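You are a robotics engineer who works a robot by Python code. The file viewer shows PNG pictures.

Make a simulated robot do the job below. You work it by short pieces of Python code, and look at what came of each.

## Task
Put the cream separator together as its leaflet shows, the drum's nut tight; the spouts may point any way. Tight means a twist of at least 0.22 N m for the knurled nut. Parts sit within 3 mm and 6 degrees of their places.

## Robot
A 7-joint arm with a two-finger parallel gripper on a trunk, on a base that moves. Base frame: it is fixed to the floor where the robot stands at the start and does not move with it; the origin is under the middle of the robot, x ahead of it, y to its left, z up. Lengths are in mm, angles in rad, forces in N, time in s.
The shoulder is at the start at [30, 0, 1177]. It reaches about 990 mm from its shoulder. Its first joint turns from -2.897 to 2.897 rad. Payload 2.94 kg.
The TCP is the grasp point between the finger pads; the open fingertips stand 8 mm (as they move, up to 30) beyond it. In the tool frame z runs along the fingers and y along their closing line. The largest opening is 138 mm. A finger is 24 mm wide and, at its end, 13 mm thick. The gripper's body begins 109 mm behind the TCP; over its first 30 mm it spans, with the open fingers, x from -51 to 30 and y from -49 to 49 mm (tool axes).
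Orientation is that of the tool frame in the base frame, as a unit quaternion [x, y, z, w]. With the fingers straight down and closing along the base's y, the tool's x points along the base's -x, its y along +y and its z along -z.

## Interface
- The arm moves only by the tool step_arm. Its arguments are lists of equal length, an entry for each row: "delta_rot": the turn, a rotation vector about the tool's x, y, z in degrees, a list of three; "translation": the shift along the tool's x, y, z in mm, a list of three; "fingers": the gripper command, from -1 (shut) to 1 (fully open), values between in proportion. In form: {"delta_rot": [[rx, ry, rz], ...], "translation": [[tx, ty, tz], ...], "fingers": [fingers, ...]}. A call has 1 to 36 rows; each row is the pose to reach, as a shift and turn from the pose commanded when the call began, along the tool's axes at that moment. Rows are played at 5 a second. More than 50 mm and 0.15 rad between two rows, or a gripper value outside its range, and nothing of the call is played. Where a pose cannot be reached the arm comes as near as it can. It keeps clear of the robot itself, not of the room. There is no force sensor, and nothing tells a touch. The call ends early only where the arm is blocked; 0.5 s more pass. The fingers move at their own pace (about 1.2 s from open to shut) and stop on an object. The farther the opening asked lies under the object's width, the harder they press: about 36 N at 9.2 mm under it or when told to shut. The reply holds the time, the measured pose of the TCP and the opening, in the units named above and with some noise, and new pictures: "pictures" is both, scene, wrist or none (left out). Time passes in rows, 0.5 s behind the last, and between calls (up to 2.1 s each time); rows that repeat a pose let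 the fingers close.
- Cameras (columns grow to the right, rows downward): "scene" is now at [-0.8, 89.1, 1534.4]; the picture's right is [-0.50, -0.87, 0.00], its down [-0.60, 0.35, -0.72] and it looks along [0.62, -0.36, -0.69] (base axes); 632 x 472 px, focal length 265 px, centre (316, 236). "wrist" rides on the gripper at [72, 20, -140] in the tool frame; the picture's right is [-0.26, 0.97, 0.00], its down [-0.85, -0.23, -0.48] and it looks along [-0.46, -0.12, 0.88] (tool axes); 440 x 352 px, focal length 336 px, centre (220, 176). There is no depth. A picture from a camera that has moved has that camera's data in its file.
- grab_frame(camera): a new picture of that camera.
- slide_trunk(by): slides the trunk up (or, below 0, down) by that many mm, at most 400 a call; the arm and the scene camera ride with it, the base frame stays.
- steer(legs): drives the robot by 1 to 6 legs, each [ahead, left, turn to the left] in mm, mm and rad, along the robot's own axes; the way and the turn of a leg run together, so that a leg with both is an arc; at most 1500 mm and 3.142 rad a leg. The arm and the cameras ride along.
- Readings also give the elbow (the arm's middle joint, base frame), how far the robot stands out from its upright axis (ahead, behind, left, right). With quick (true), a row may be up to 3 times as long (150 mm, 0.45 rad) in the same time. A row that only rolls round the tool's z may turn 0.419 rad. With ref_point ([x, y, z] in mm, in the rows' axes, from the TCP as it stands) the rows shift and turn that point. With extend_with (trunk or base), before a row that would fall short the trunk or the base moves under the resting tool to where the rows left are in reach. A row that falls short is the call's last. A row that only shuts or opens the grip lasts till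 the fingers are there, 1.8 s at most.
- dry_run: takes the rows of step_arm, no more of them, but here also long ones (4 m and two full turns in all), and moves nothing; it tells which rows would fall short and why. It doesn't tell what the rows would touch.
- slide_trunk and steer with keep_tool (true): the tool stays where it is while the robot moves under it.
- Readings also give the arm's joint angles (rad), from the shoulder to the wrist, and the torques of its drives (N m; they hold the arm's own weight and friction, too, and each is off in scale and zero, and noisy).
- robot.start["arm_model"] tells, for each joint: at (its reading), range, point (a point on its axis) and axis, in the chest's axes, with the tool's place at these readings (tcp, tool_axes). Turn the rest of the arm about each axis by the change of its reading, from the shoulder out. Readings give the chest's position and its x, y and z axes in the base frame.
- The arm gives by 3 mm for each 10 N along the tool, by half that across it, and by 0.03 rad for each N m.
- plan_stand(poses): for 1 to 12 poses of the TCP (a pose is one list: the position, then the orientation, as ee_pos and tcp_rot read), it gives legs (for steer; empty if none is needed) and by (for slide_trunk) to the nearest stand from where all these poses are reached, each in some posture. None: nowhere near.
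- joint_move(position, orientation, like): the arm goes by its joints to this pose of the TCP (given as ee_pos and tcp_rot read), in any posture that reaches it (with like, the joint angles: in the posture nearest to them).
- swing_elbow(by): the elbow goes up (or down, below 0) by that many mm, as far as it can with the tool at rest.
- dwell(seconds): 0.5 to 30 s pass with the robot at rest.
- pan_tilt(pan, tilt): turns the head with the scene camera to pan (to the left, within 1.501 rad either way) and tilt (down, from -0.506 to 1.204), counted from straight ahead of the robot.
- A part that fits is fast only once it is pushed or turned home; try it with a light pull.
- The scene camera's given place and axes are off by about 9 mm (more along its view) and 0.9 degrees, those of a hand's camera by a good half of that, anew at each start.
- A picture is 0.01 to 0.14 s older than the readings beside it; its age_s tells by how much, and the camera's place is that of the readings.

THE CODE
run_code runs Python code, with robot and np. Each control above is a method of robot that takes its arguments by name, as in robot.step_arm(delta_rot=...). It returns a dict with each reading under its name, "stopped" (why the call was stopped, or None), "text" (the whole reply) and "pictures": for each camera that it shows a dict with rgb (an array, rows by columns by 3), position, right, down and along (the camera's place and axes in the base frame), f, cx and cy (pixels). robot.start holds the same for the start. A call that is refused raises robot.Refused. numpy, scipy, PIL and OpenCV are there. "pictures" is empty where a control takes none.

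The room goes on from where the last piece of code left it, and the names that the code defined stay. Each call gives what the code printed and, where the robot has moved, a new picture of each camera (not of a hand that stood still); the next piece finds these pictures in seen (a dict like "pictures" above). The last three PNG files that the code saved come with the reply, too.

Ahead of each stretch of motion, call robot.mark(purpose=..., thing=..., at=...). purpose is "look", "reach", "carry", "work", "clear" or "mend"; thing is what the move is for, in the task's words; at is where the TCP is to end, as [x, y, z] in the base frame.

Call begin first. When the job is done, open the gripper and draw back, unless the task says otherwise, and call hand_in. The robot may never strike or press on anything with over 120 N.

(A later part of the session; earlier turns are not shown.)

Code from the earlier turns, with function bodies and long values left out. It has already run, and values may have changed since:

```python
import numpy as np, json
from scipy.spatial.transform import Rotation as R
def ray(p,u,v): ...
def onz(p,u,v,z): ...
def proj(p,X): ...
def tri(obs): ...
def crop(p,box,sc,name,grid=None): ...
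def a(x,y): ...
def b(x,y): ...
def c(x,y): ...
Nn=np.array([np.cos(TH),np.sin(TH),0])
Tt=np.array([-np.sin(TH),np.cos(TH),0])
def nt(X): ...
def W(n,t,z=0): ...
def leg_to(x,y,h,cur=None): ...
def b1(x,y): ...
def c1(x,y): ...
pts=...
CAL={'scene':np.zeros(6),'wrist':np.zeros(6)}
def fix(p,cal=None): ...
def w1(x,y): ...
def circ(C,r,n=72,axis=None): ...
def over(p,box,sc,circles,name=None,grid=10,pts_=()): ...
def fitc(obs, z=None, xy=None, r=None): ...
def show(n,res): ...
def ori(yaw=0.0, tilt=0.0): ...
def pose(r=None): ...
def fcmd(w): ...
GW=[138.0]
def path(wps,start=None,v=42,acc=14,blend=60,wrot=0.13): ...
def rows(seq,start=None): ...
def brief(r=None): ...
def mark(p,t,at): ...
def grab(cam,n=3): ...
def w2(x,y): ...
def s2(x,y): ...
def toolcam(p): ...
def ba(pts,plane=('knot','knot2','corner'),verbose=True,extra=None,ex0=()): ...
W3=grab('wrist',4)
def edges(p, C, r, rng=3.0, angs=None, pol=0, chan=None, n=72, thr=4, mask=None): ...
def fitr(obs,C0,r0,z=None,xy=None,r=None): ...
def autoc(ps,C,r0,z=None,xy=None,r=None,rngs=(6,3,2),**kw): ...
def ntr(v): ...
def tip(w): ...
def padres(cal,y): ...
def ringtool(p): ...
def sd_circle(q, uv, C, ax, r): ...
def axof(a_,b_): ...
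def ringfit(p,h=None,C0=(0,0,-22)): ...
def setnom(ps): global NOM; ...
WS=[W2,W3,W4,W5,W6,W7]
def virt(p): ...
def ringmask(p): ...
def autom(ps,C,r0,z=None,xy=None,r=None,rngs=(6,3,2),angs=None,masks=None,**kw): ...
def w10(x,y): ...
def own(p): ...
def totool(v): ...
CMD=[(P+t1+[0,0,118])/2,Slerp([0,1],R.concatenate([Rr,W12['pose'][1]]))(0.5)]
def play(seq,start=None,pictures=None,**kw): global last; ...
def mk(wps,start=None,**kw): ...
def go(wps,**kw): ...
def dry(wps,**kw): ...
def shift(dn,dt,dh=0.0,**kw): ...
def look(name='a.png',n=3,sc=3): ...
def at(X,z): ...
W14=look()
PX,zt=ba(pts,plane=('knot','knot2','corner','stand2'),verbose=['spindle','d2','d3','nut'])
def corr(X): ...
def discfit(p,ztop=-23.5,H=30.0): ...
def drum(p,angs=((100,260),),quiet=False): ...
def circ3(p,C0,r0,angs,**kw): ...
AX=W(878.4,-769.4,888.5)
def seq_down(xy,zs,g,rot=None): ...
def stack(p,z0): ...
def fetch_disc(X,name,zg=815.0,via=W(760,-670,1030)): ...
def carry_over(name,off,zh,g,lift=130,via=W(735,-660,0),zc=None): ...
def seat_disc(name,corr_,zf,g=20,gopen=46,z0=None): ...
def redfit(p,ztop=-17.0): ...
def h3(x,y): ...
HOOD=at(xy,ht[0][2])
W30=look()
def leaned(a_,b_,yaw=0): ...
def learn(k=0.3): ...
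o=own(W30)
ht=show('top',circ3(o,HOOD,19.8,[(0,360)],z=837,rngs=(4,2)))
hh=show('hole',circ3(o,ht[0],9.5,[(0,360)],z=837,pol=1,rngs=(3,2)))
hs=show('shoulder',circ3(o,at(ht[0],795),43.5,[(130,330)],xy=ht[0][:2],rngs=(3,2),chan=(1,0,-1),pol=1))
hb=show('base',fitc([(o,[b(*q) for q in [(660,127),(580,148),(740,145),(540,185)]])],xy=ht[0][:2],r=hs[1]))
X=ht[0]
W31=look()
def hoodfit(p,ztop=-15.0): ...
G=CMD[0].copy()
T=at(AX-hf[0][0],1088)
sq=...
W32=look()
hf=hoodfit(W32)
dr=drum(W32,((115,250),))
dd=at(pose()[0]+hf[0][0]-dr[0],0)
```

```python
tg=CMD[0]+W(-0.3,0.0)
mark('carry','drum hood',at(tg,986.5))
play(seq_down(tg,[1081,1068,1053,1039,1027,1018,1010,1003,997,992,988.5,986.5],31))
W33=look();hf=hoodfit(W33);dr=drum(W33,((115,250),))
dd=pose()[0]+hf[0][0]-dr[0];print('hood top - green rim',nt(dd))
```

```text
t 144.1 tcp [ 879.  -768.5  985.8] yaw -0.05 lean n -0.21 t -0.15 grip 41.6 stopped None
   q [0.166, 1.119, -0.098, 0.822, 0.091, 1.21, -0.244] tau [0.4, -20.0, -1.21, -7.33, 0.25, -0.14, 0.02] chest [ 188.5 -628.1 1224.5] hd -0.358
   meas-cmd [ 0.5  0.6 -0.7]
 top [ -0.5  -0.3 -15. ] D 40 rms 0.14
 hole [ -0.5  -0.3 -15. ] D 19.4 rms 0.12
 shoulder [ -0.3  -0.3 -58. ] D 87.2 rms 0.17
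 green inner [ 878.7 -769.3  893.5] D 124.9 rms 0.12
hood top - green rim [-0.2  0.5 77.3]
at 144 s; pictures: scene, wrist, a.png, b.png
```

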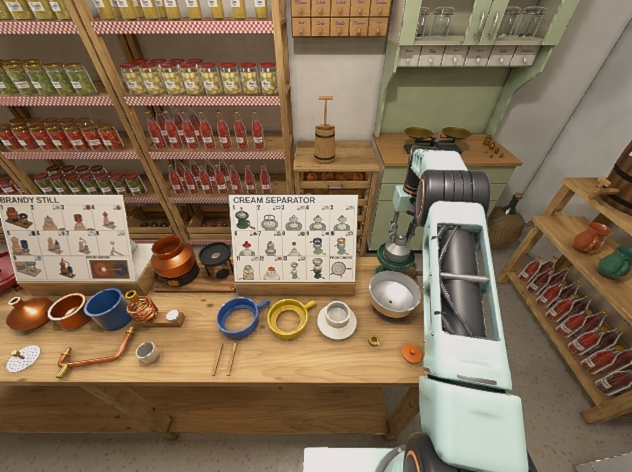

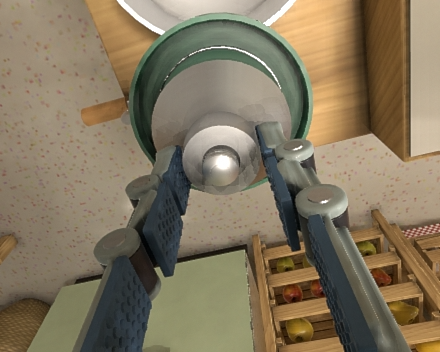

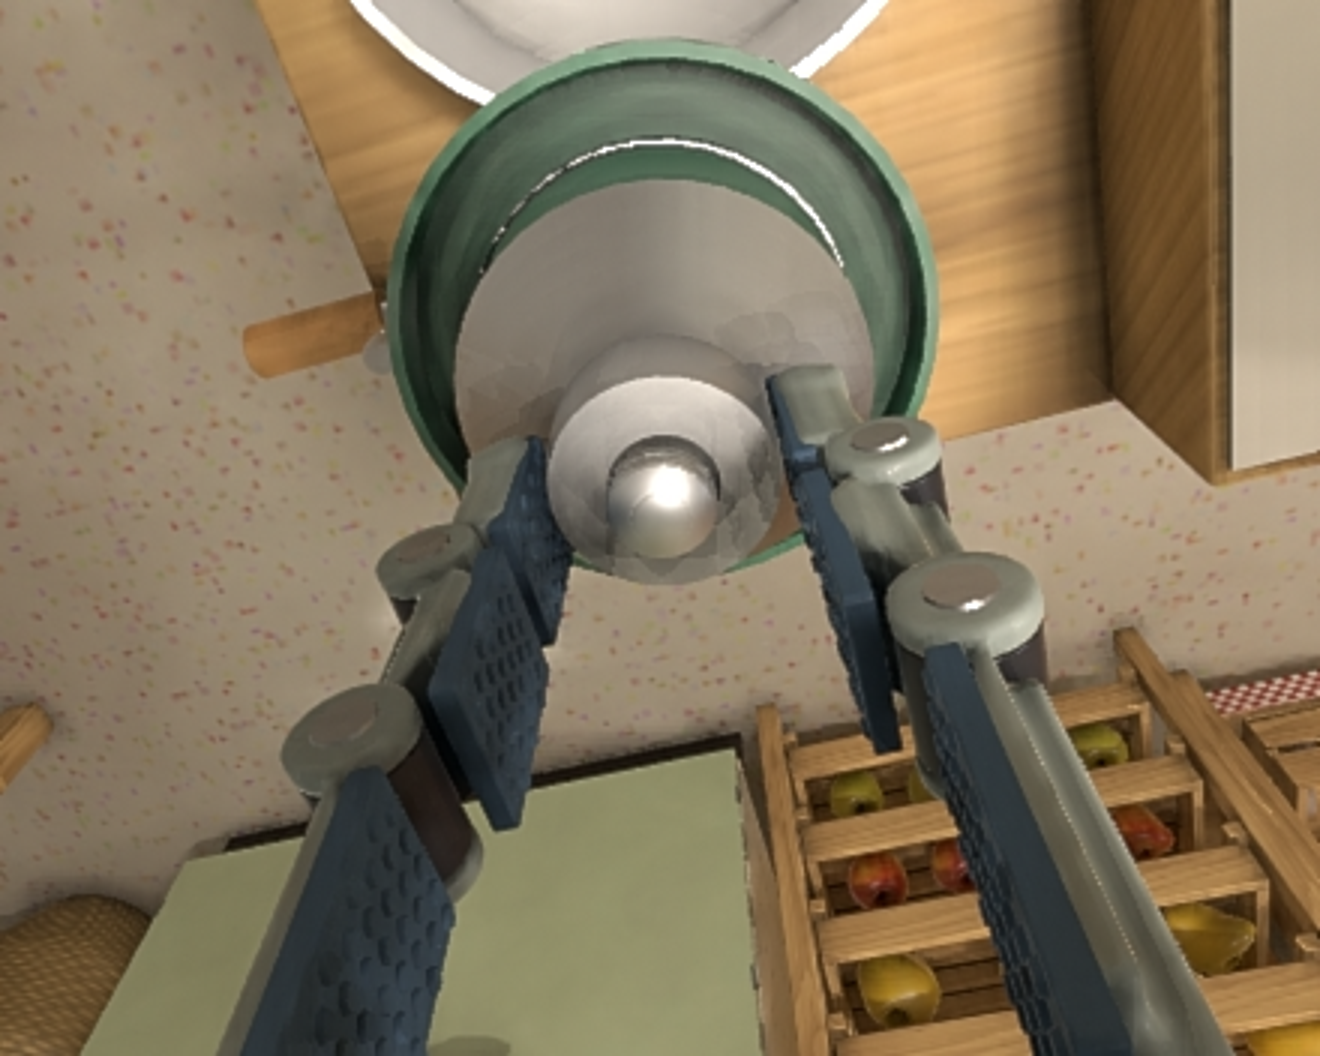

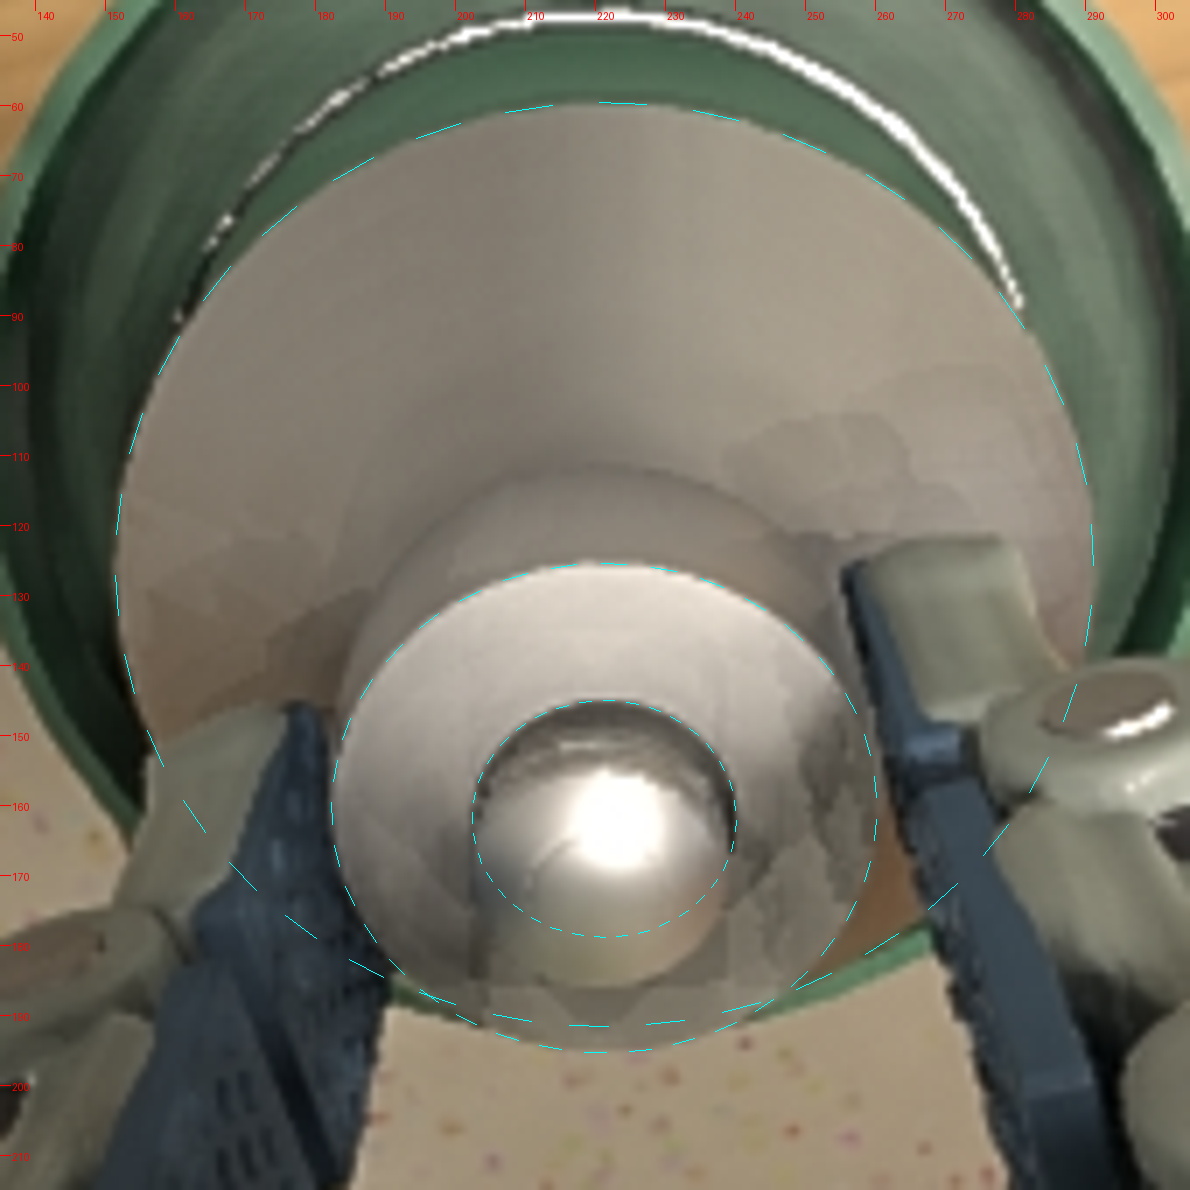

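```python
mark('work','drum hood',at(tg,983.3))
play(seq_down(tg,[985,983.3],31))
W34=look();hf=hoodfit(W34);dr=drum(W34,((115,250),))
dd=pose()[0]+hf[0][0]-dr[0];print('hood top - green rim',nt(dd))
```

```text
t 144.7 tcp [ 878.8 -768.5  985.7] yaw -0.05 lean n -0.19 t -0.27 grip 41.6 stopped None
   q [0.166, 1.119, -0.098, 0.824, 0.091, 1.206, -0.244] tau [0.1, -15.87, -1.13, -5.69, 0.37, -0.14, -0.01] chest [ 188.2 -627.4 1223.6] hd -0.358
   meas-cmd [0.3 0.5 2.4]
 top [ -0.6  -0.3 -14.8] D 40 rms 0.13
 hole [ -0.9  -0.3 -14.8] D 19.0 rms 0.35
 shoulder [ -0.3  -0.3 -57.8] D 87.2 rms 0.13
 green inner [ 878.6 -769.6  893.5] D 125.0 rms 0.16
hood top - green rim [-0.4  0.7 77.4]
at 145 s; pictures: scene, wrist, a.png, b.png
```

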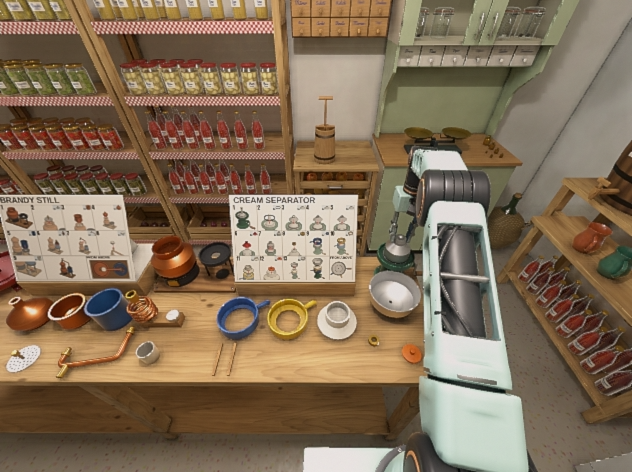

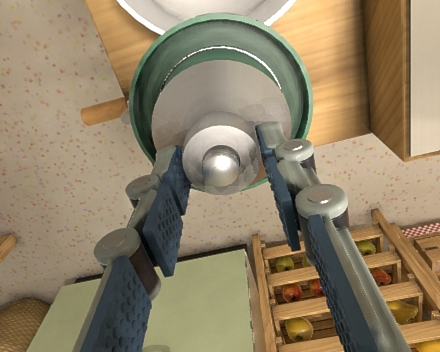

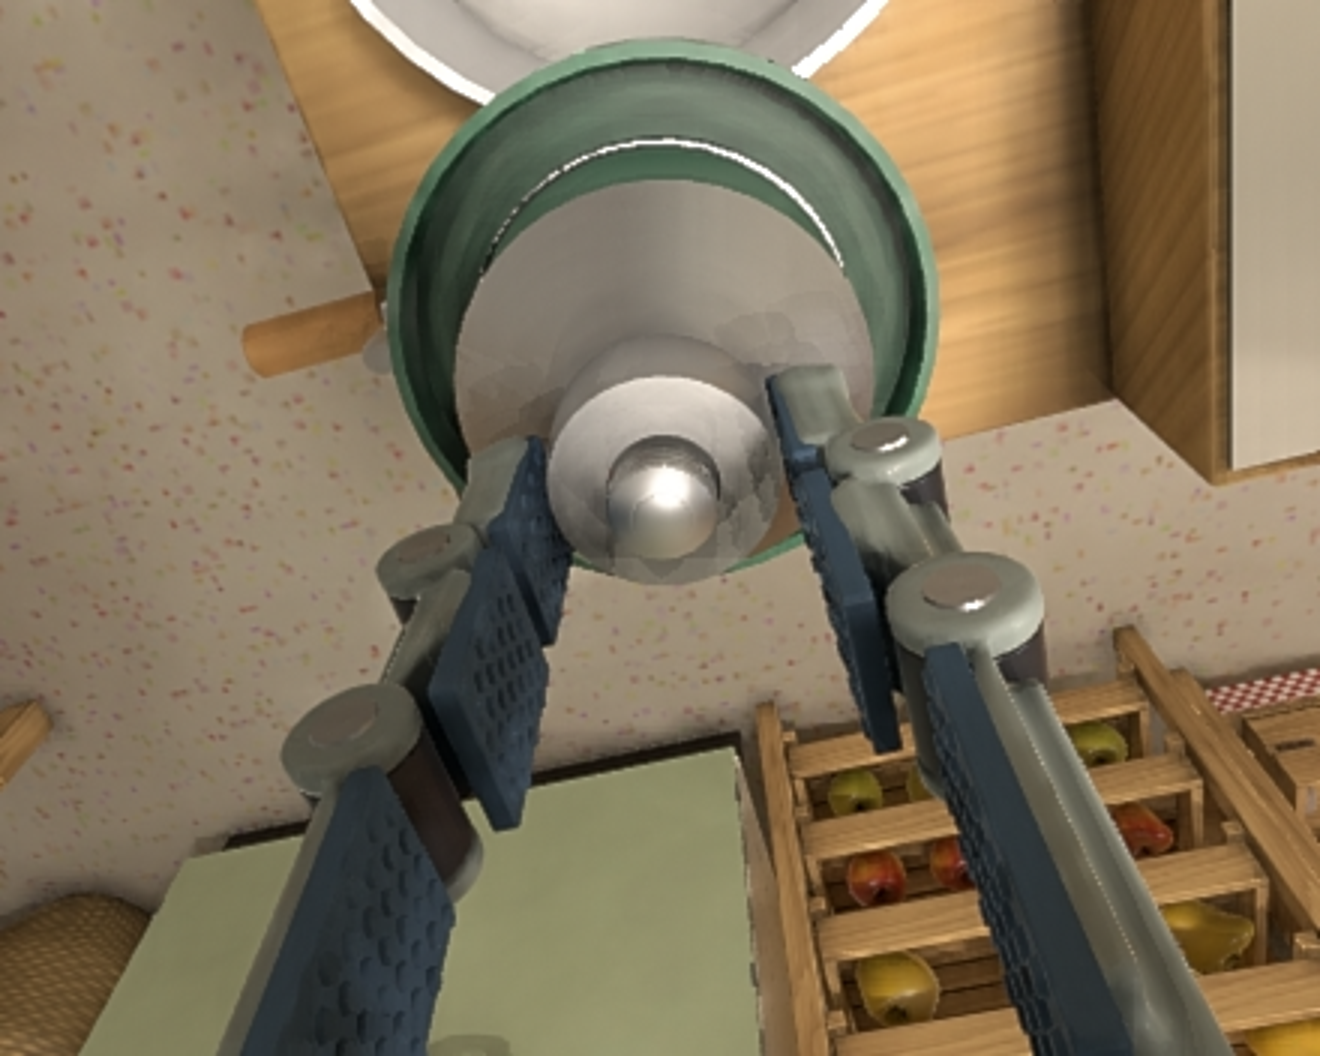

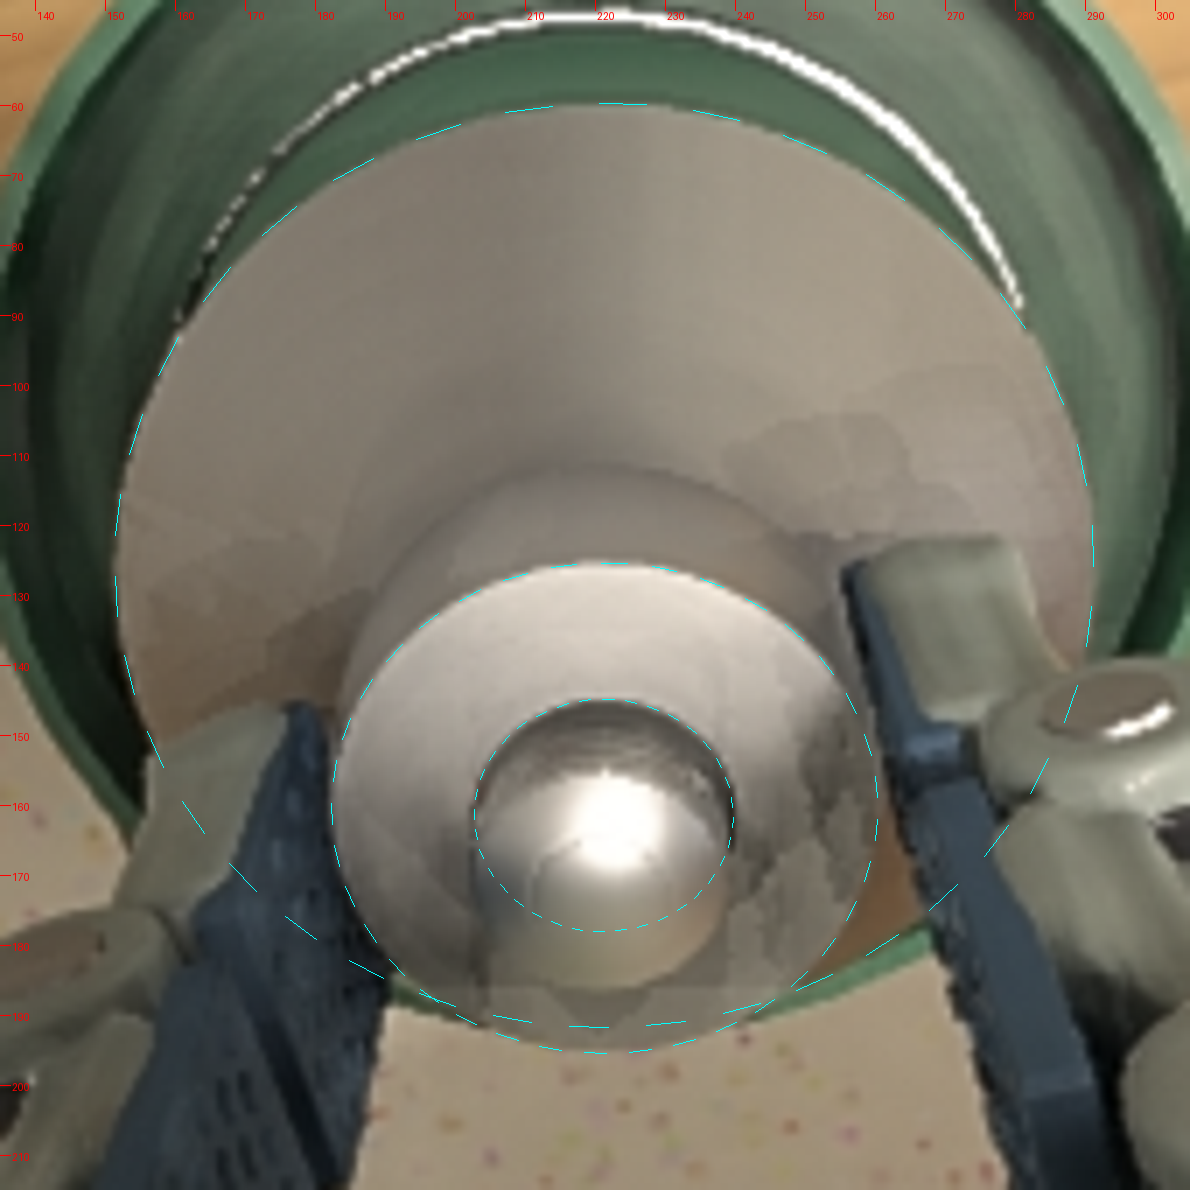

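```python
NUT=PX['nut'];print(nt(NUT))
mark('clear','drum hood',at(tg,1030))
sq=[(at(tg,986),ori(0),44),(at(tg,987),ori(0),56)];GW[0]=56
play(sq+[(at(tg,z),ori(0),56) for z in (997,1012)])
W35=look()
mark('reach','knurled nut',at(NUT,793))
wN=[(at(tg,1040)+W(-10,4),ori(15),56),(W(760,-720,1030),ori(65)),(at(NUT,920)+W(15,-5),ori(125)),(at(NUT,840),ori(145),54)]
dry(wN,v=36,acc=12,wrot=0.145)
```

```text
[ 609.6 -663.9  776.2]
t 146.0 tcp [ 879.6 -770.6 1011.6] yaw -0.05 lean n -0.09 t -0.13 grip 56.2 stopped None
   q [0.169, 1.087, -0.098, 0.812, 0.089, 1.25, -0.246] tau [0.22, -19.55, -1.8, -7.82, 0.24, 0.17, 0.02] chest [ 188.4 -628.4 1224.5] hd -0.358
   meas-cmd [ 1.1 -1.5 -0.4]
20 rows
every row is in reach
at 146 s; pictures: scene, wrist, a.png
```

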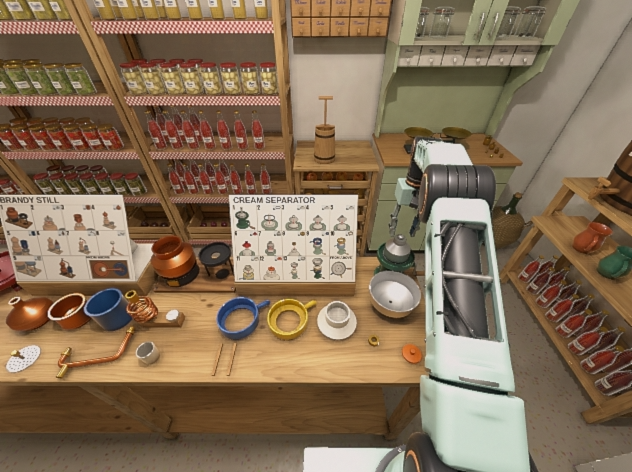

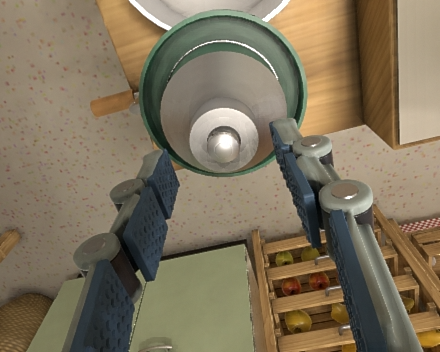

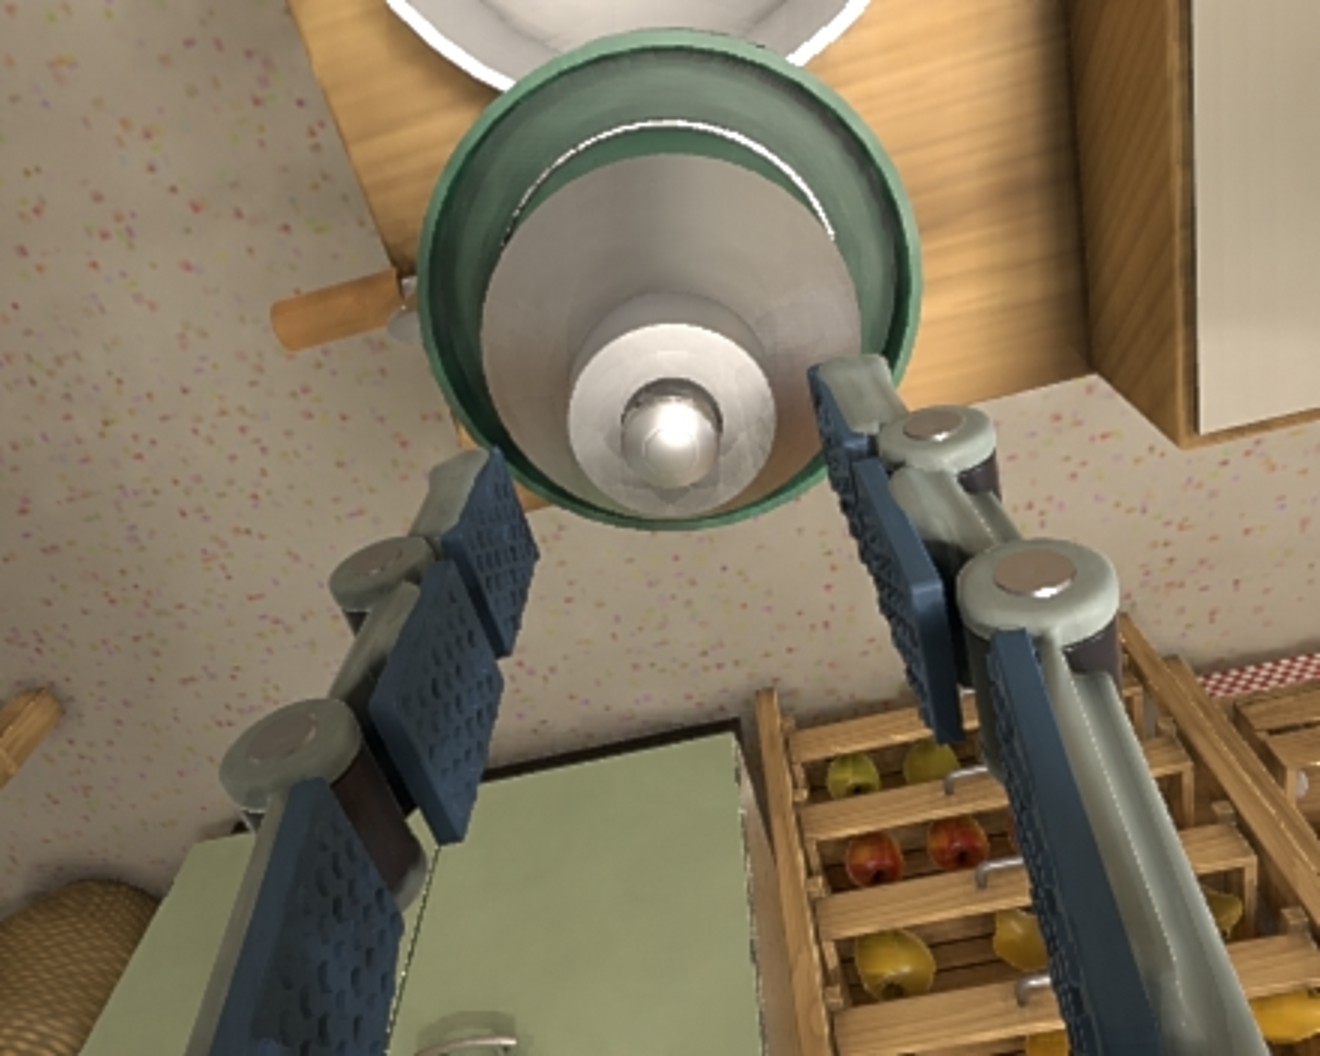

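```python
go(wN,v=36,acc=12,wrot=0.14)
W36=look()
```

```text
t 150.7 tcp [ 609.8 -662.1  840.7] yaw 145.16 lean n -0.23 t 0.03 grip 54.4 stopped None
   q [0.271, 0.833, 0.208, 2.107, -0.623, 0.264, -2.059] tau [0.87, -13.26, 0.92, -2.23, 0.33, 0.14, -0.1] chest [ 188.3 -628.3 1225. ] hd -0.358
   meas-cmd [0.2 1.7 0.7]
at 151 s; pictures: scene, wrist, a.png
```

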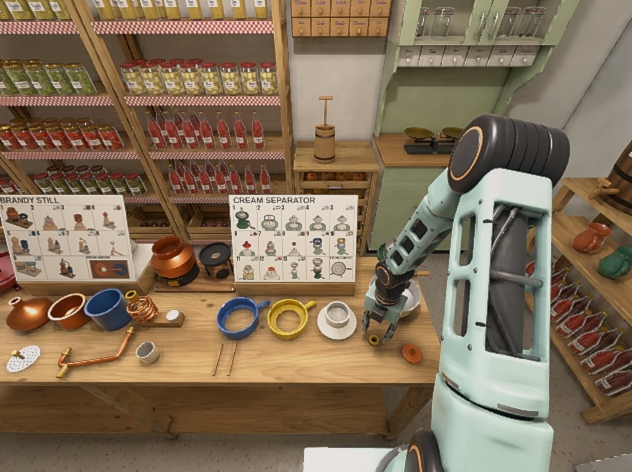

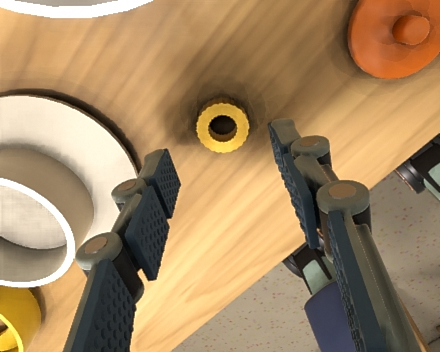

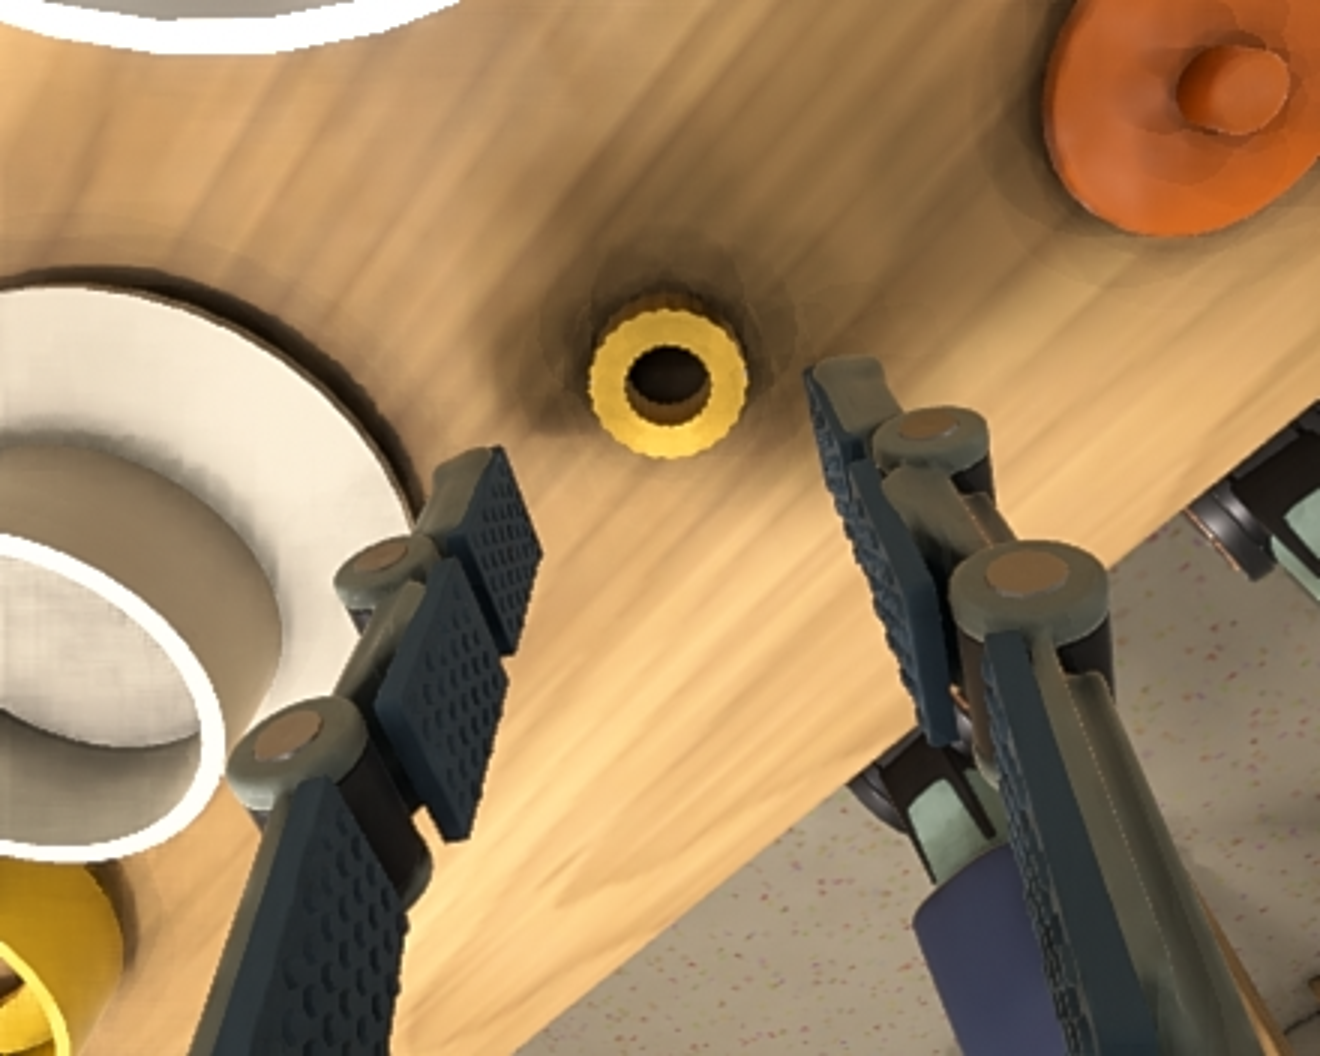

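```python
pts['nut'].append((W36,*b(668,384)));pts['knob'].append((W36,*b(1247,89)))
setnom(WS);PX,zt=ba(pts,plane=('knot','knot2','corner','stand2'),verbose=['nut','knob'])
o=own(W36)
n1=show('nut top',autom([W14,W36],PX['nut'],17,rngs=(3,2),chan=(0,1,0),pol=-1,angs=[[(110,230)],[(0,360)]]))
n1=show('nut top own',circ3(o,PX['nut'],17,[(0,360)],z=PX['nut'][2],rngs=(3,2),chan=(1,1,-1),pol=-1))
n2=show('nut hole own',circ3(o,n1[0],9,[(0,360)],z=n1[0][2],rngs=(3,2),pol=1))
o14=own(W14)
t14=show('W14 top',fitc([(o14,[b(*q) for q in [(41,727),(90,691),(150,715),(163,752),(110,784),(60,765)]])],r=n1[1]))
show('W14 bottom',fitc([(o14,[b(*q) for q in [(115,660),(160,672),(185,712),(75,675)]])],r=n1[1],xy=t14[0][:2]))
over(o,(185,85,260,165),14,[(n1[0],n1[1]),(n2[0],n2[1]),(at(n1[0],zt),n1[1])],'b.png');
over(o14,(5,210,70,270),14,[(t14[0],n1[1]),(at(t14[0],t14[0][2]-17),n1[1])],'c.png');
```

```text
{'position': array([  73.2273,   19.2502, -140.2273]), 'right': array([-0.2623,  0.965 ,  0.0001]), 'down': array([-0.8486, -0.2306, -0.4761]), 'along': array([-0.4594, -0.125 ,  0.8794])}
cal [  0.65  -0.42  -0.13  -9.04  -7.55   0.29  -0.24  -0.05   0.01  -0.56  -1.59  -2.36 760.05  11.57  69.93   4.62 -29.2  -35.58] 
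sd [0.2  0.1  0.06 1.88 3.5  1.38 0.06 0.06 0.07 0.29 0.49 1.15 1.66 0.25 0.44 0.5  1.05 1.06] cost 38.99851119668744
nut [ 608.8 -664.7  776.8] [[-0.1, 0.2], [-0.3, -0.2], [-0.1, -0.0], [-0.2, 0.0]]
knob [ 568.  -776.2  787. ] [[0.2, 0.0], [0.2, -0.1], [-0.0, -0.0]]
nut top [ 608.6 -664.7  777.8] D 33.6 rms 0.27
nut top own [ 609.7 -662.9  776.8] D 33.9 rms 0.22
nut hole own [ 609.6 -662.8  776.8] D 18.5 rms 0.1
W14 top [ 613.8 -668.9  773.4] D 33.9 rms 0.47
W14 bottom [ 613.8 -668.9  758.8] D 33.9 rms 0.5
at 151 s; pictures: b.png, c.png
```

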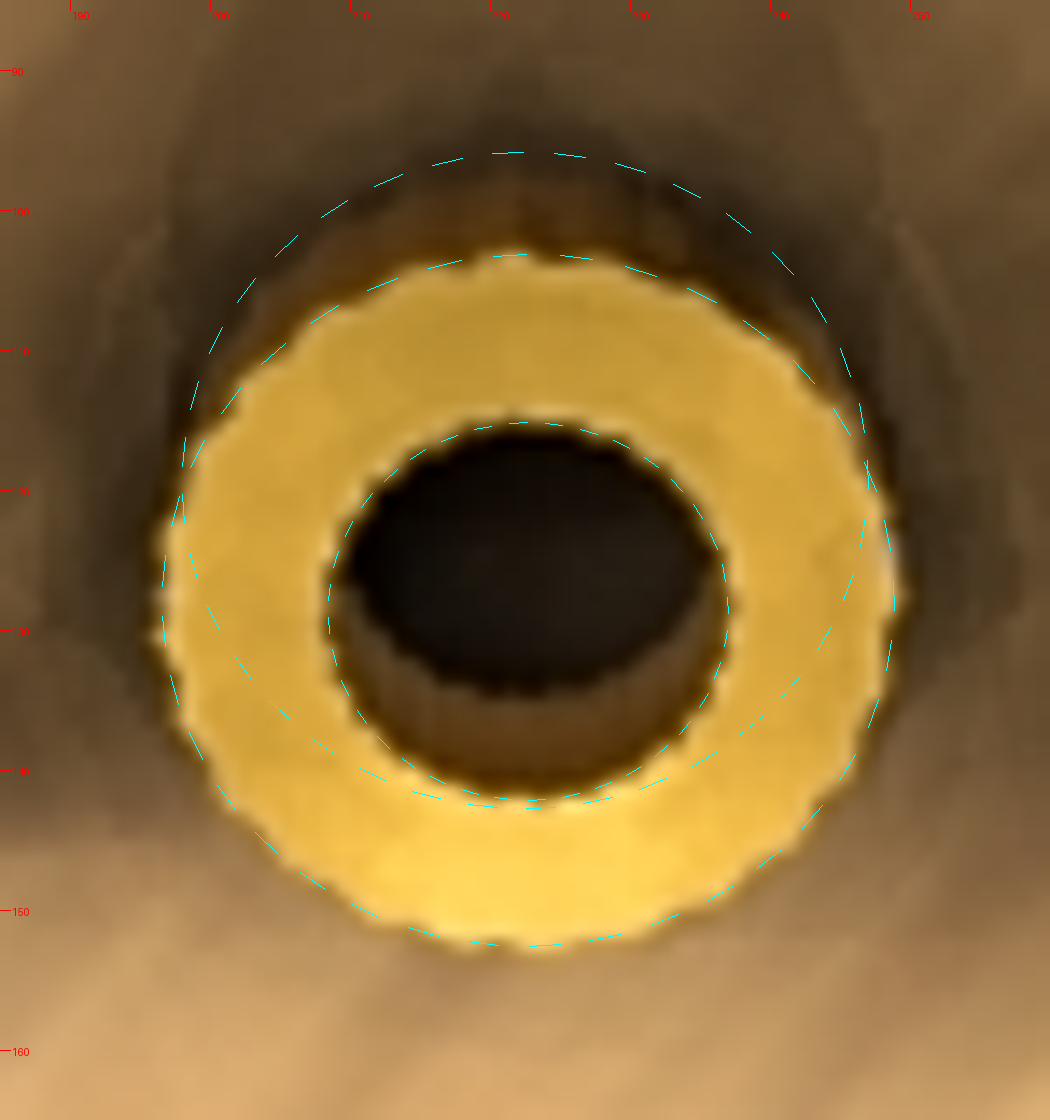

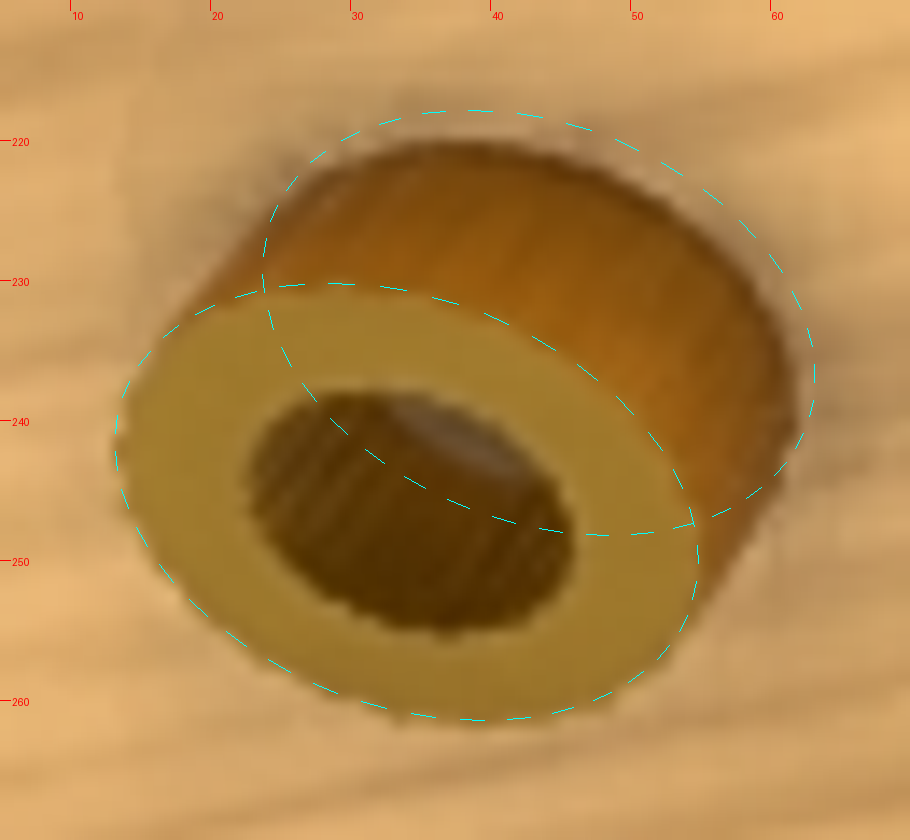

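```python
setnom(WS[:WS.index(W14)+1] if False else [p for p in WS[:[id(q) for q in WS].index(id(W14))+1]])
CAL['wrist']=np.array([-0.28,-0.08,0.04,-0.11,-1.27,-0.21]);CAL['scene']=np.array([0.64,-0.4,-0.14,-9.54,-7.79,2.58]);zt=758.8
o=own(W36)
n1=show('nut top own',circ3(o,at(PX['nut'],774.5),17,[(0,360)],z=774.5,rngs=(4,2),chan=(1,1,-1),pol=-1))
n0=show('nut top given',circ3(W36,at(PX['nut'],774.5),17,[(0,360)],z=774.5,rngs=(4,2),chan=(1,1,-1),pol=-1))
X=n1[0]-(pose()[0]-CMD[0])*0.8;G=at(X,793.3);print(nt(G))
mark('reach','knurled nut',G)
play([(at(X,z),ori(145),g) for z,g in ((833,54),(821,51),(809,48),(799,45),(794.5,43),(793.3,41),(793.3,33),(793.3,24),(793.3,24))])
W37=look()
```

```text
{'position': array([  73.5755,   19.156 , -140.1589]), 'right': array([-0.2623,  0.965 , -0.0001]), 'down': array([-0.8486, -0.2307, -0.4762]), 'along': array([-0.4595, -0.1249,  0.8794])}
nut top own [ 608.7 -662.   774.5] D 34.0 rms 0.23
nut top given [ 606.9 -663.4  774.5] D 33.9 rms 0.23
[ 608.5 -663.4  793.3]
t 153.0 tcp [ 608.8 -663.9  792.8] yaw 145.16 lean n -0.08 t 0.24 grip 32.3 stopped None
   q [0.206, 0.955, 0.131, 2.058, -0.656, 0.169, -2.018] tau [0.38, -13.48, 0.19, -1.54, 0.24, 0.18, -0.03] chest [ 188.4 -628.4 1225. ] hd -0.358
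   meas-cmd [ 0.3 -0.5 -0.5]
at 153 s; pictures: scene, wrist, a.png
```

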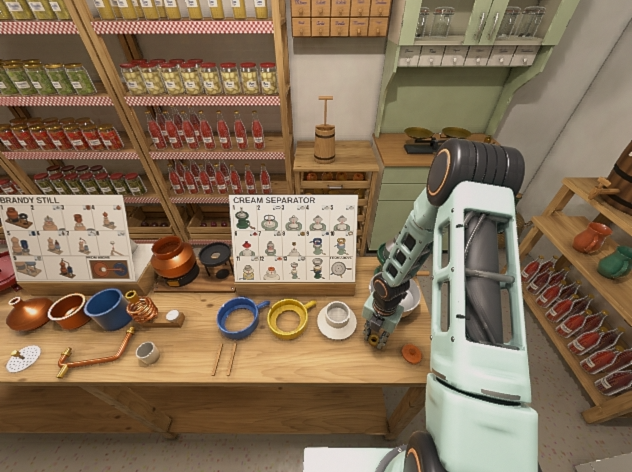

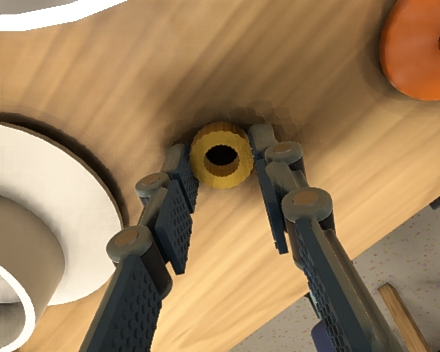

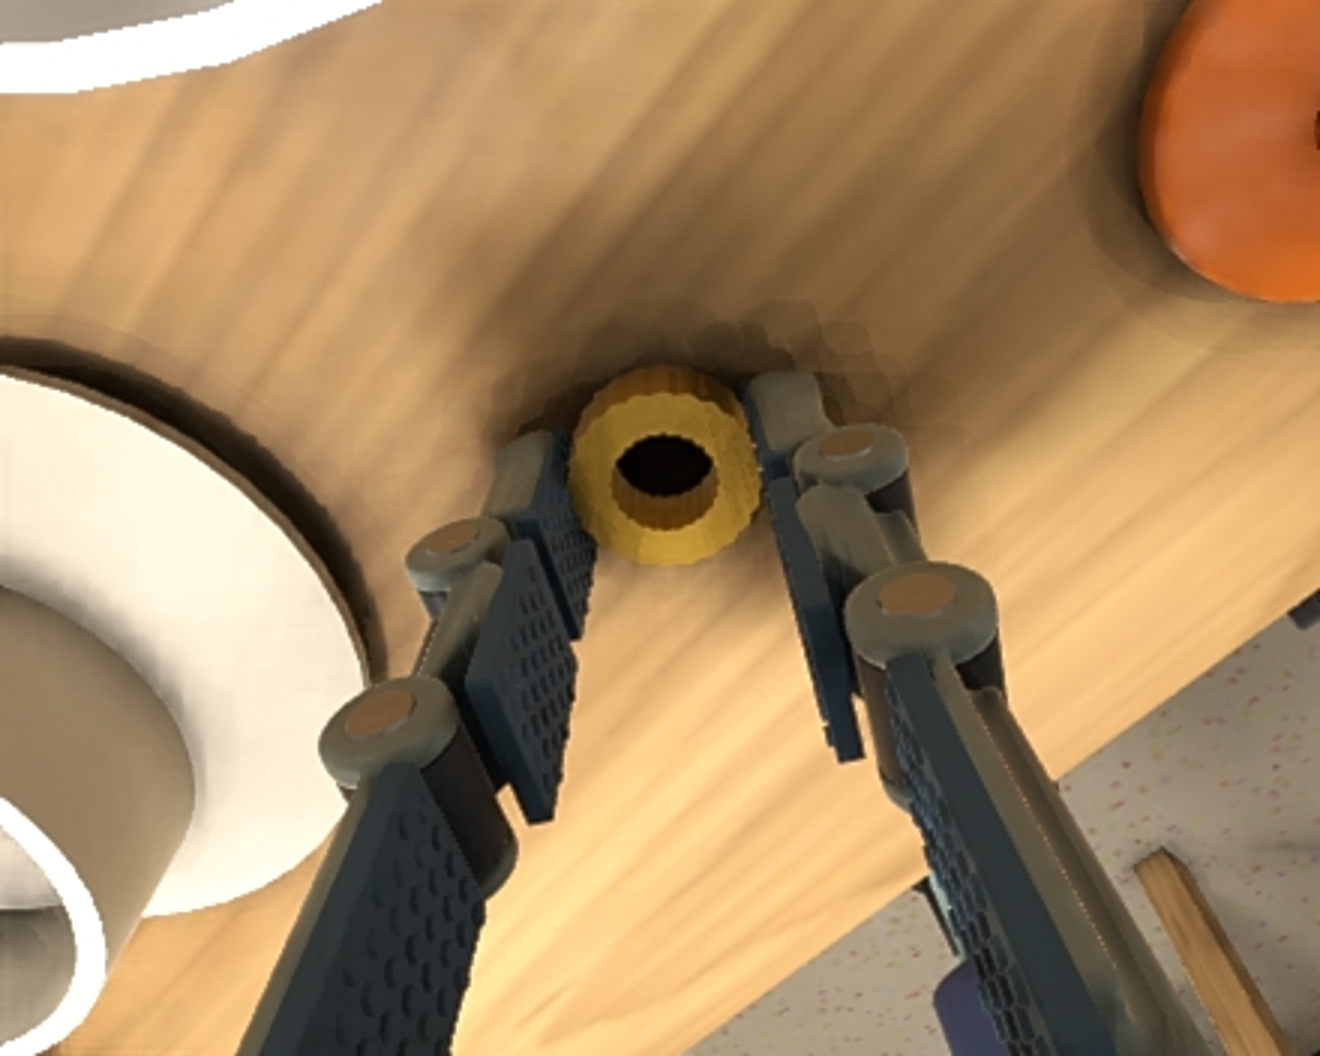

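```python
def nutfit(p,ztop=-18.3,zfix=False):
    v=virt(p)
    t_=show(' nut top',circ3(v,[0,0,ztop],17,[(-60,60),(130,250)],r=17,z=ztop if zfix else None,rngs=(4,2)))
    h_=show(' nut hole',circ3(v,t_[0],9.25,[(0,360)],z=t_[0][2],rngs=(3,2)))
    over(v,(175,105,270,205),11,[(t_[0],t_[1]),(h_[0],h_[1]),(t_[0]-[0,0,15.5],17)],'b.png');return t_,h_
nf=nutfit(W37)
noff=totool((nf[0][0]+nf[1][0])/2);print('tool',ntr(noff))
G=CMD[0].copy();T=at(AX-ori(145).apply(noff),1027)
mark('carry','knurled nut',T)
sq=mk([(G+[0,0,6],ori(145),24)],v=4,acc=2)
sq+=path([(G+[0,0,130],ori(145),24),(W(760,-725,1040),ori(145)),(at(T,1040)+W(-25,10),ori(145)),(T,ori(145))],start=sq[-1][:2],blend=80,v=42,acc=9)
print(len(sq),robot.dry_run(**rows(sq[:36],tuple(CMD)))['text'])
play(sq);W38=look()
```

```text
nut top [  1.2  -0.8 -20.2] D 34 rms 0.35
 nut hole [  1.3  -0.7 -20.2] D 18.8 rms 0.11
tool [-1.3 -0.7 20.2]
18 every row is in reach
t 157.0 tcp [ 880.7 -770.1 1024.7] yaw 145.16 lean n -0.18 t 0.37 grip 32.3 stopped None
   q [0.38, 1.115, 0.466, 0.784, -0.426, 1.316, -2.585] tau [0.29, -20.32, 1.11, -7.23, 0.11, 0.04, 0.05] chest [ 188.6 -628.4 1224.9] hd -0.358
   meas-cmd [ 1.7  0.6 -2.3]
at 157 s; pictures: scene, wrist, b.png, a.png
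```

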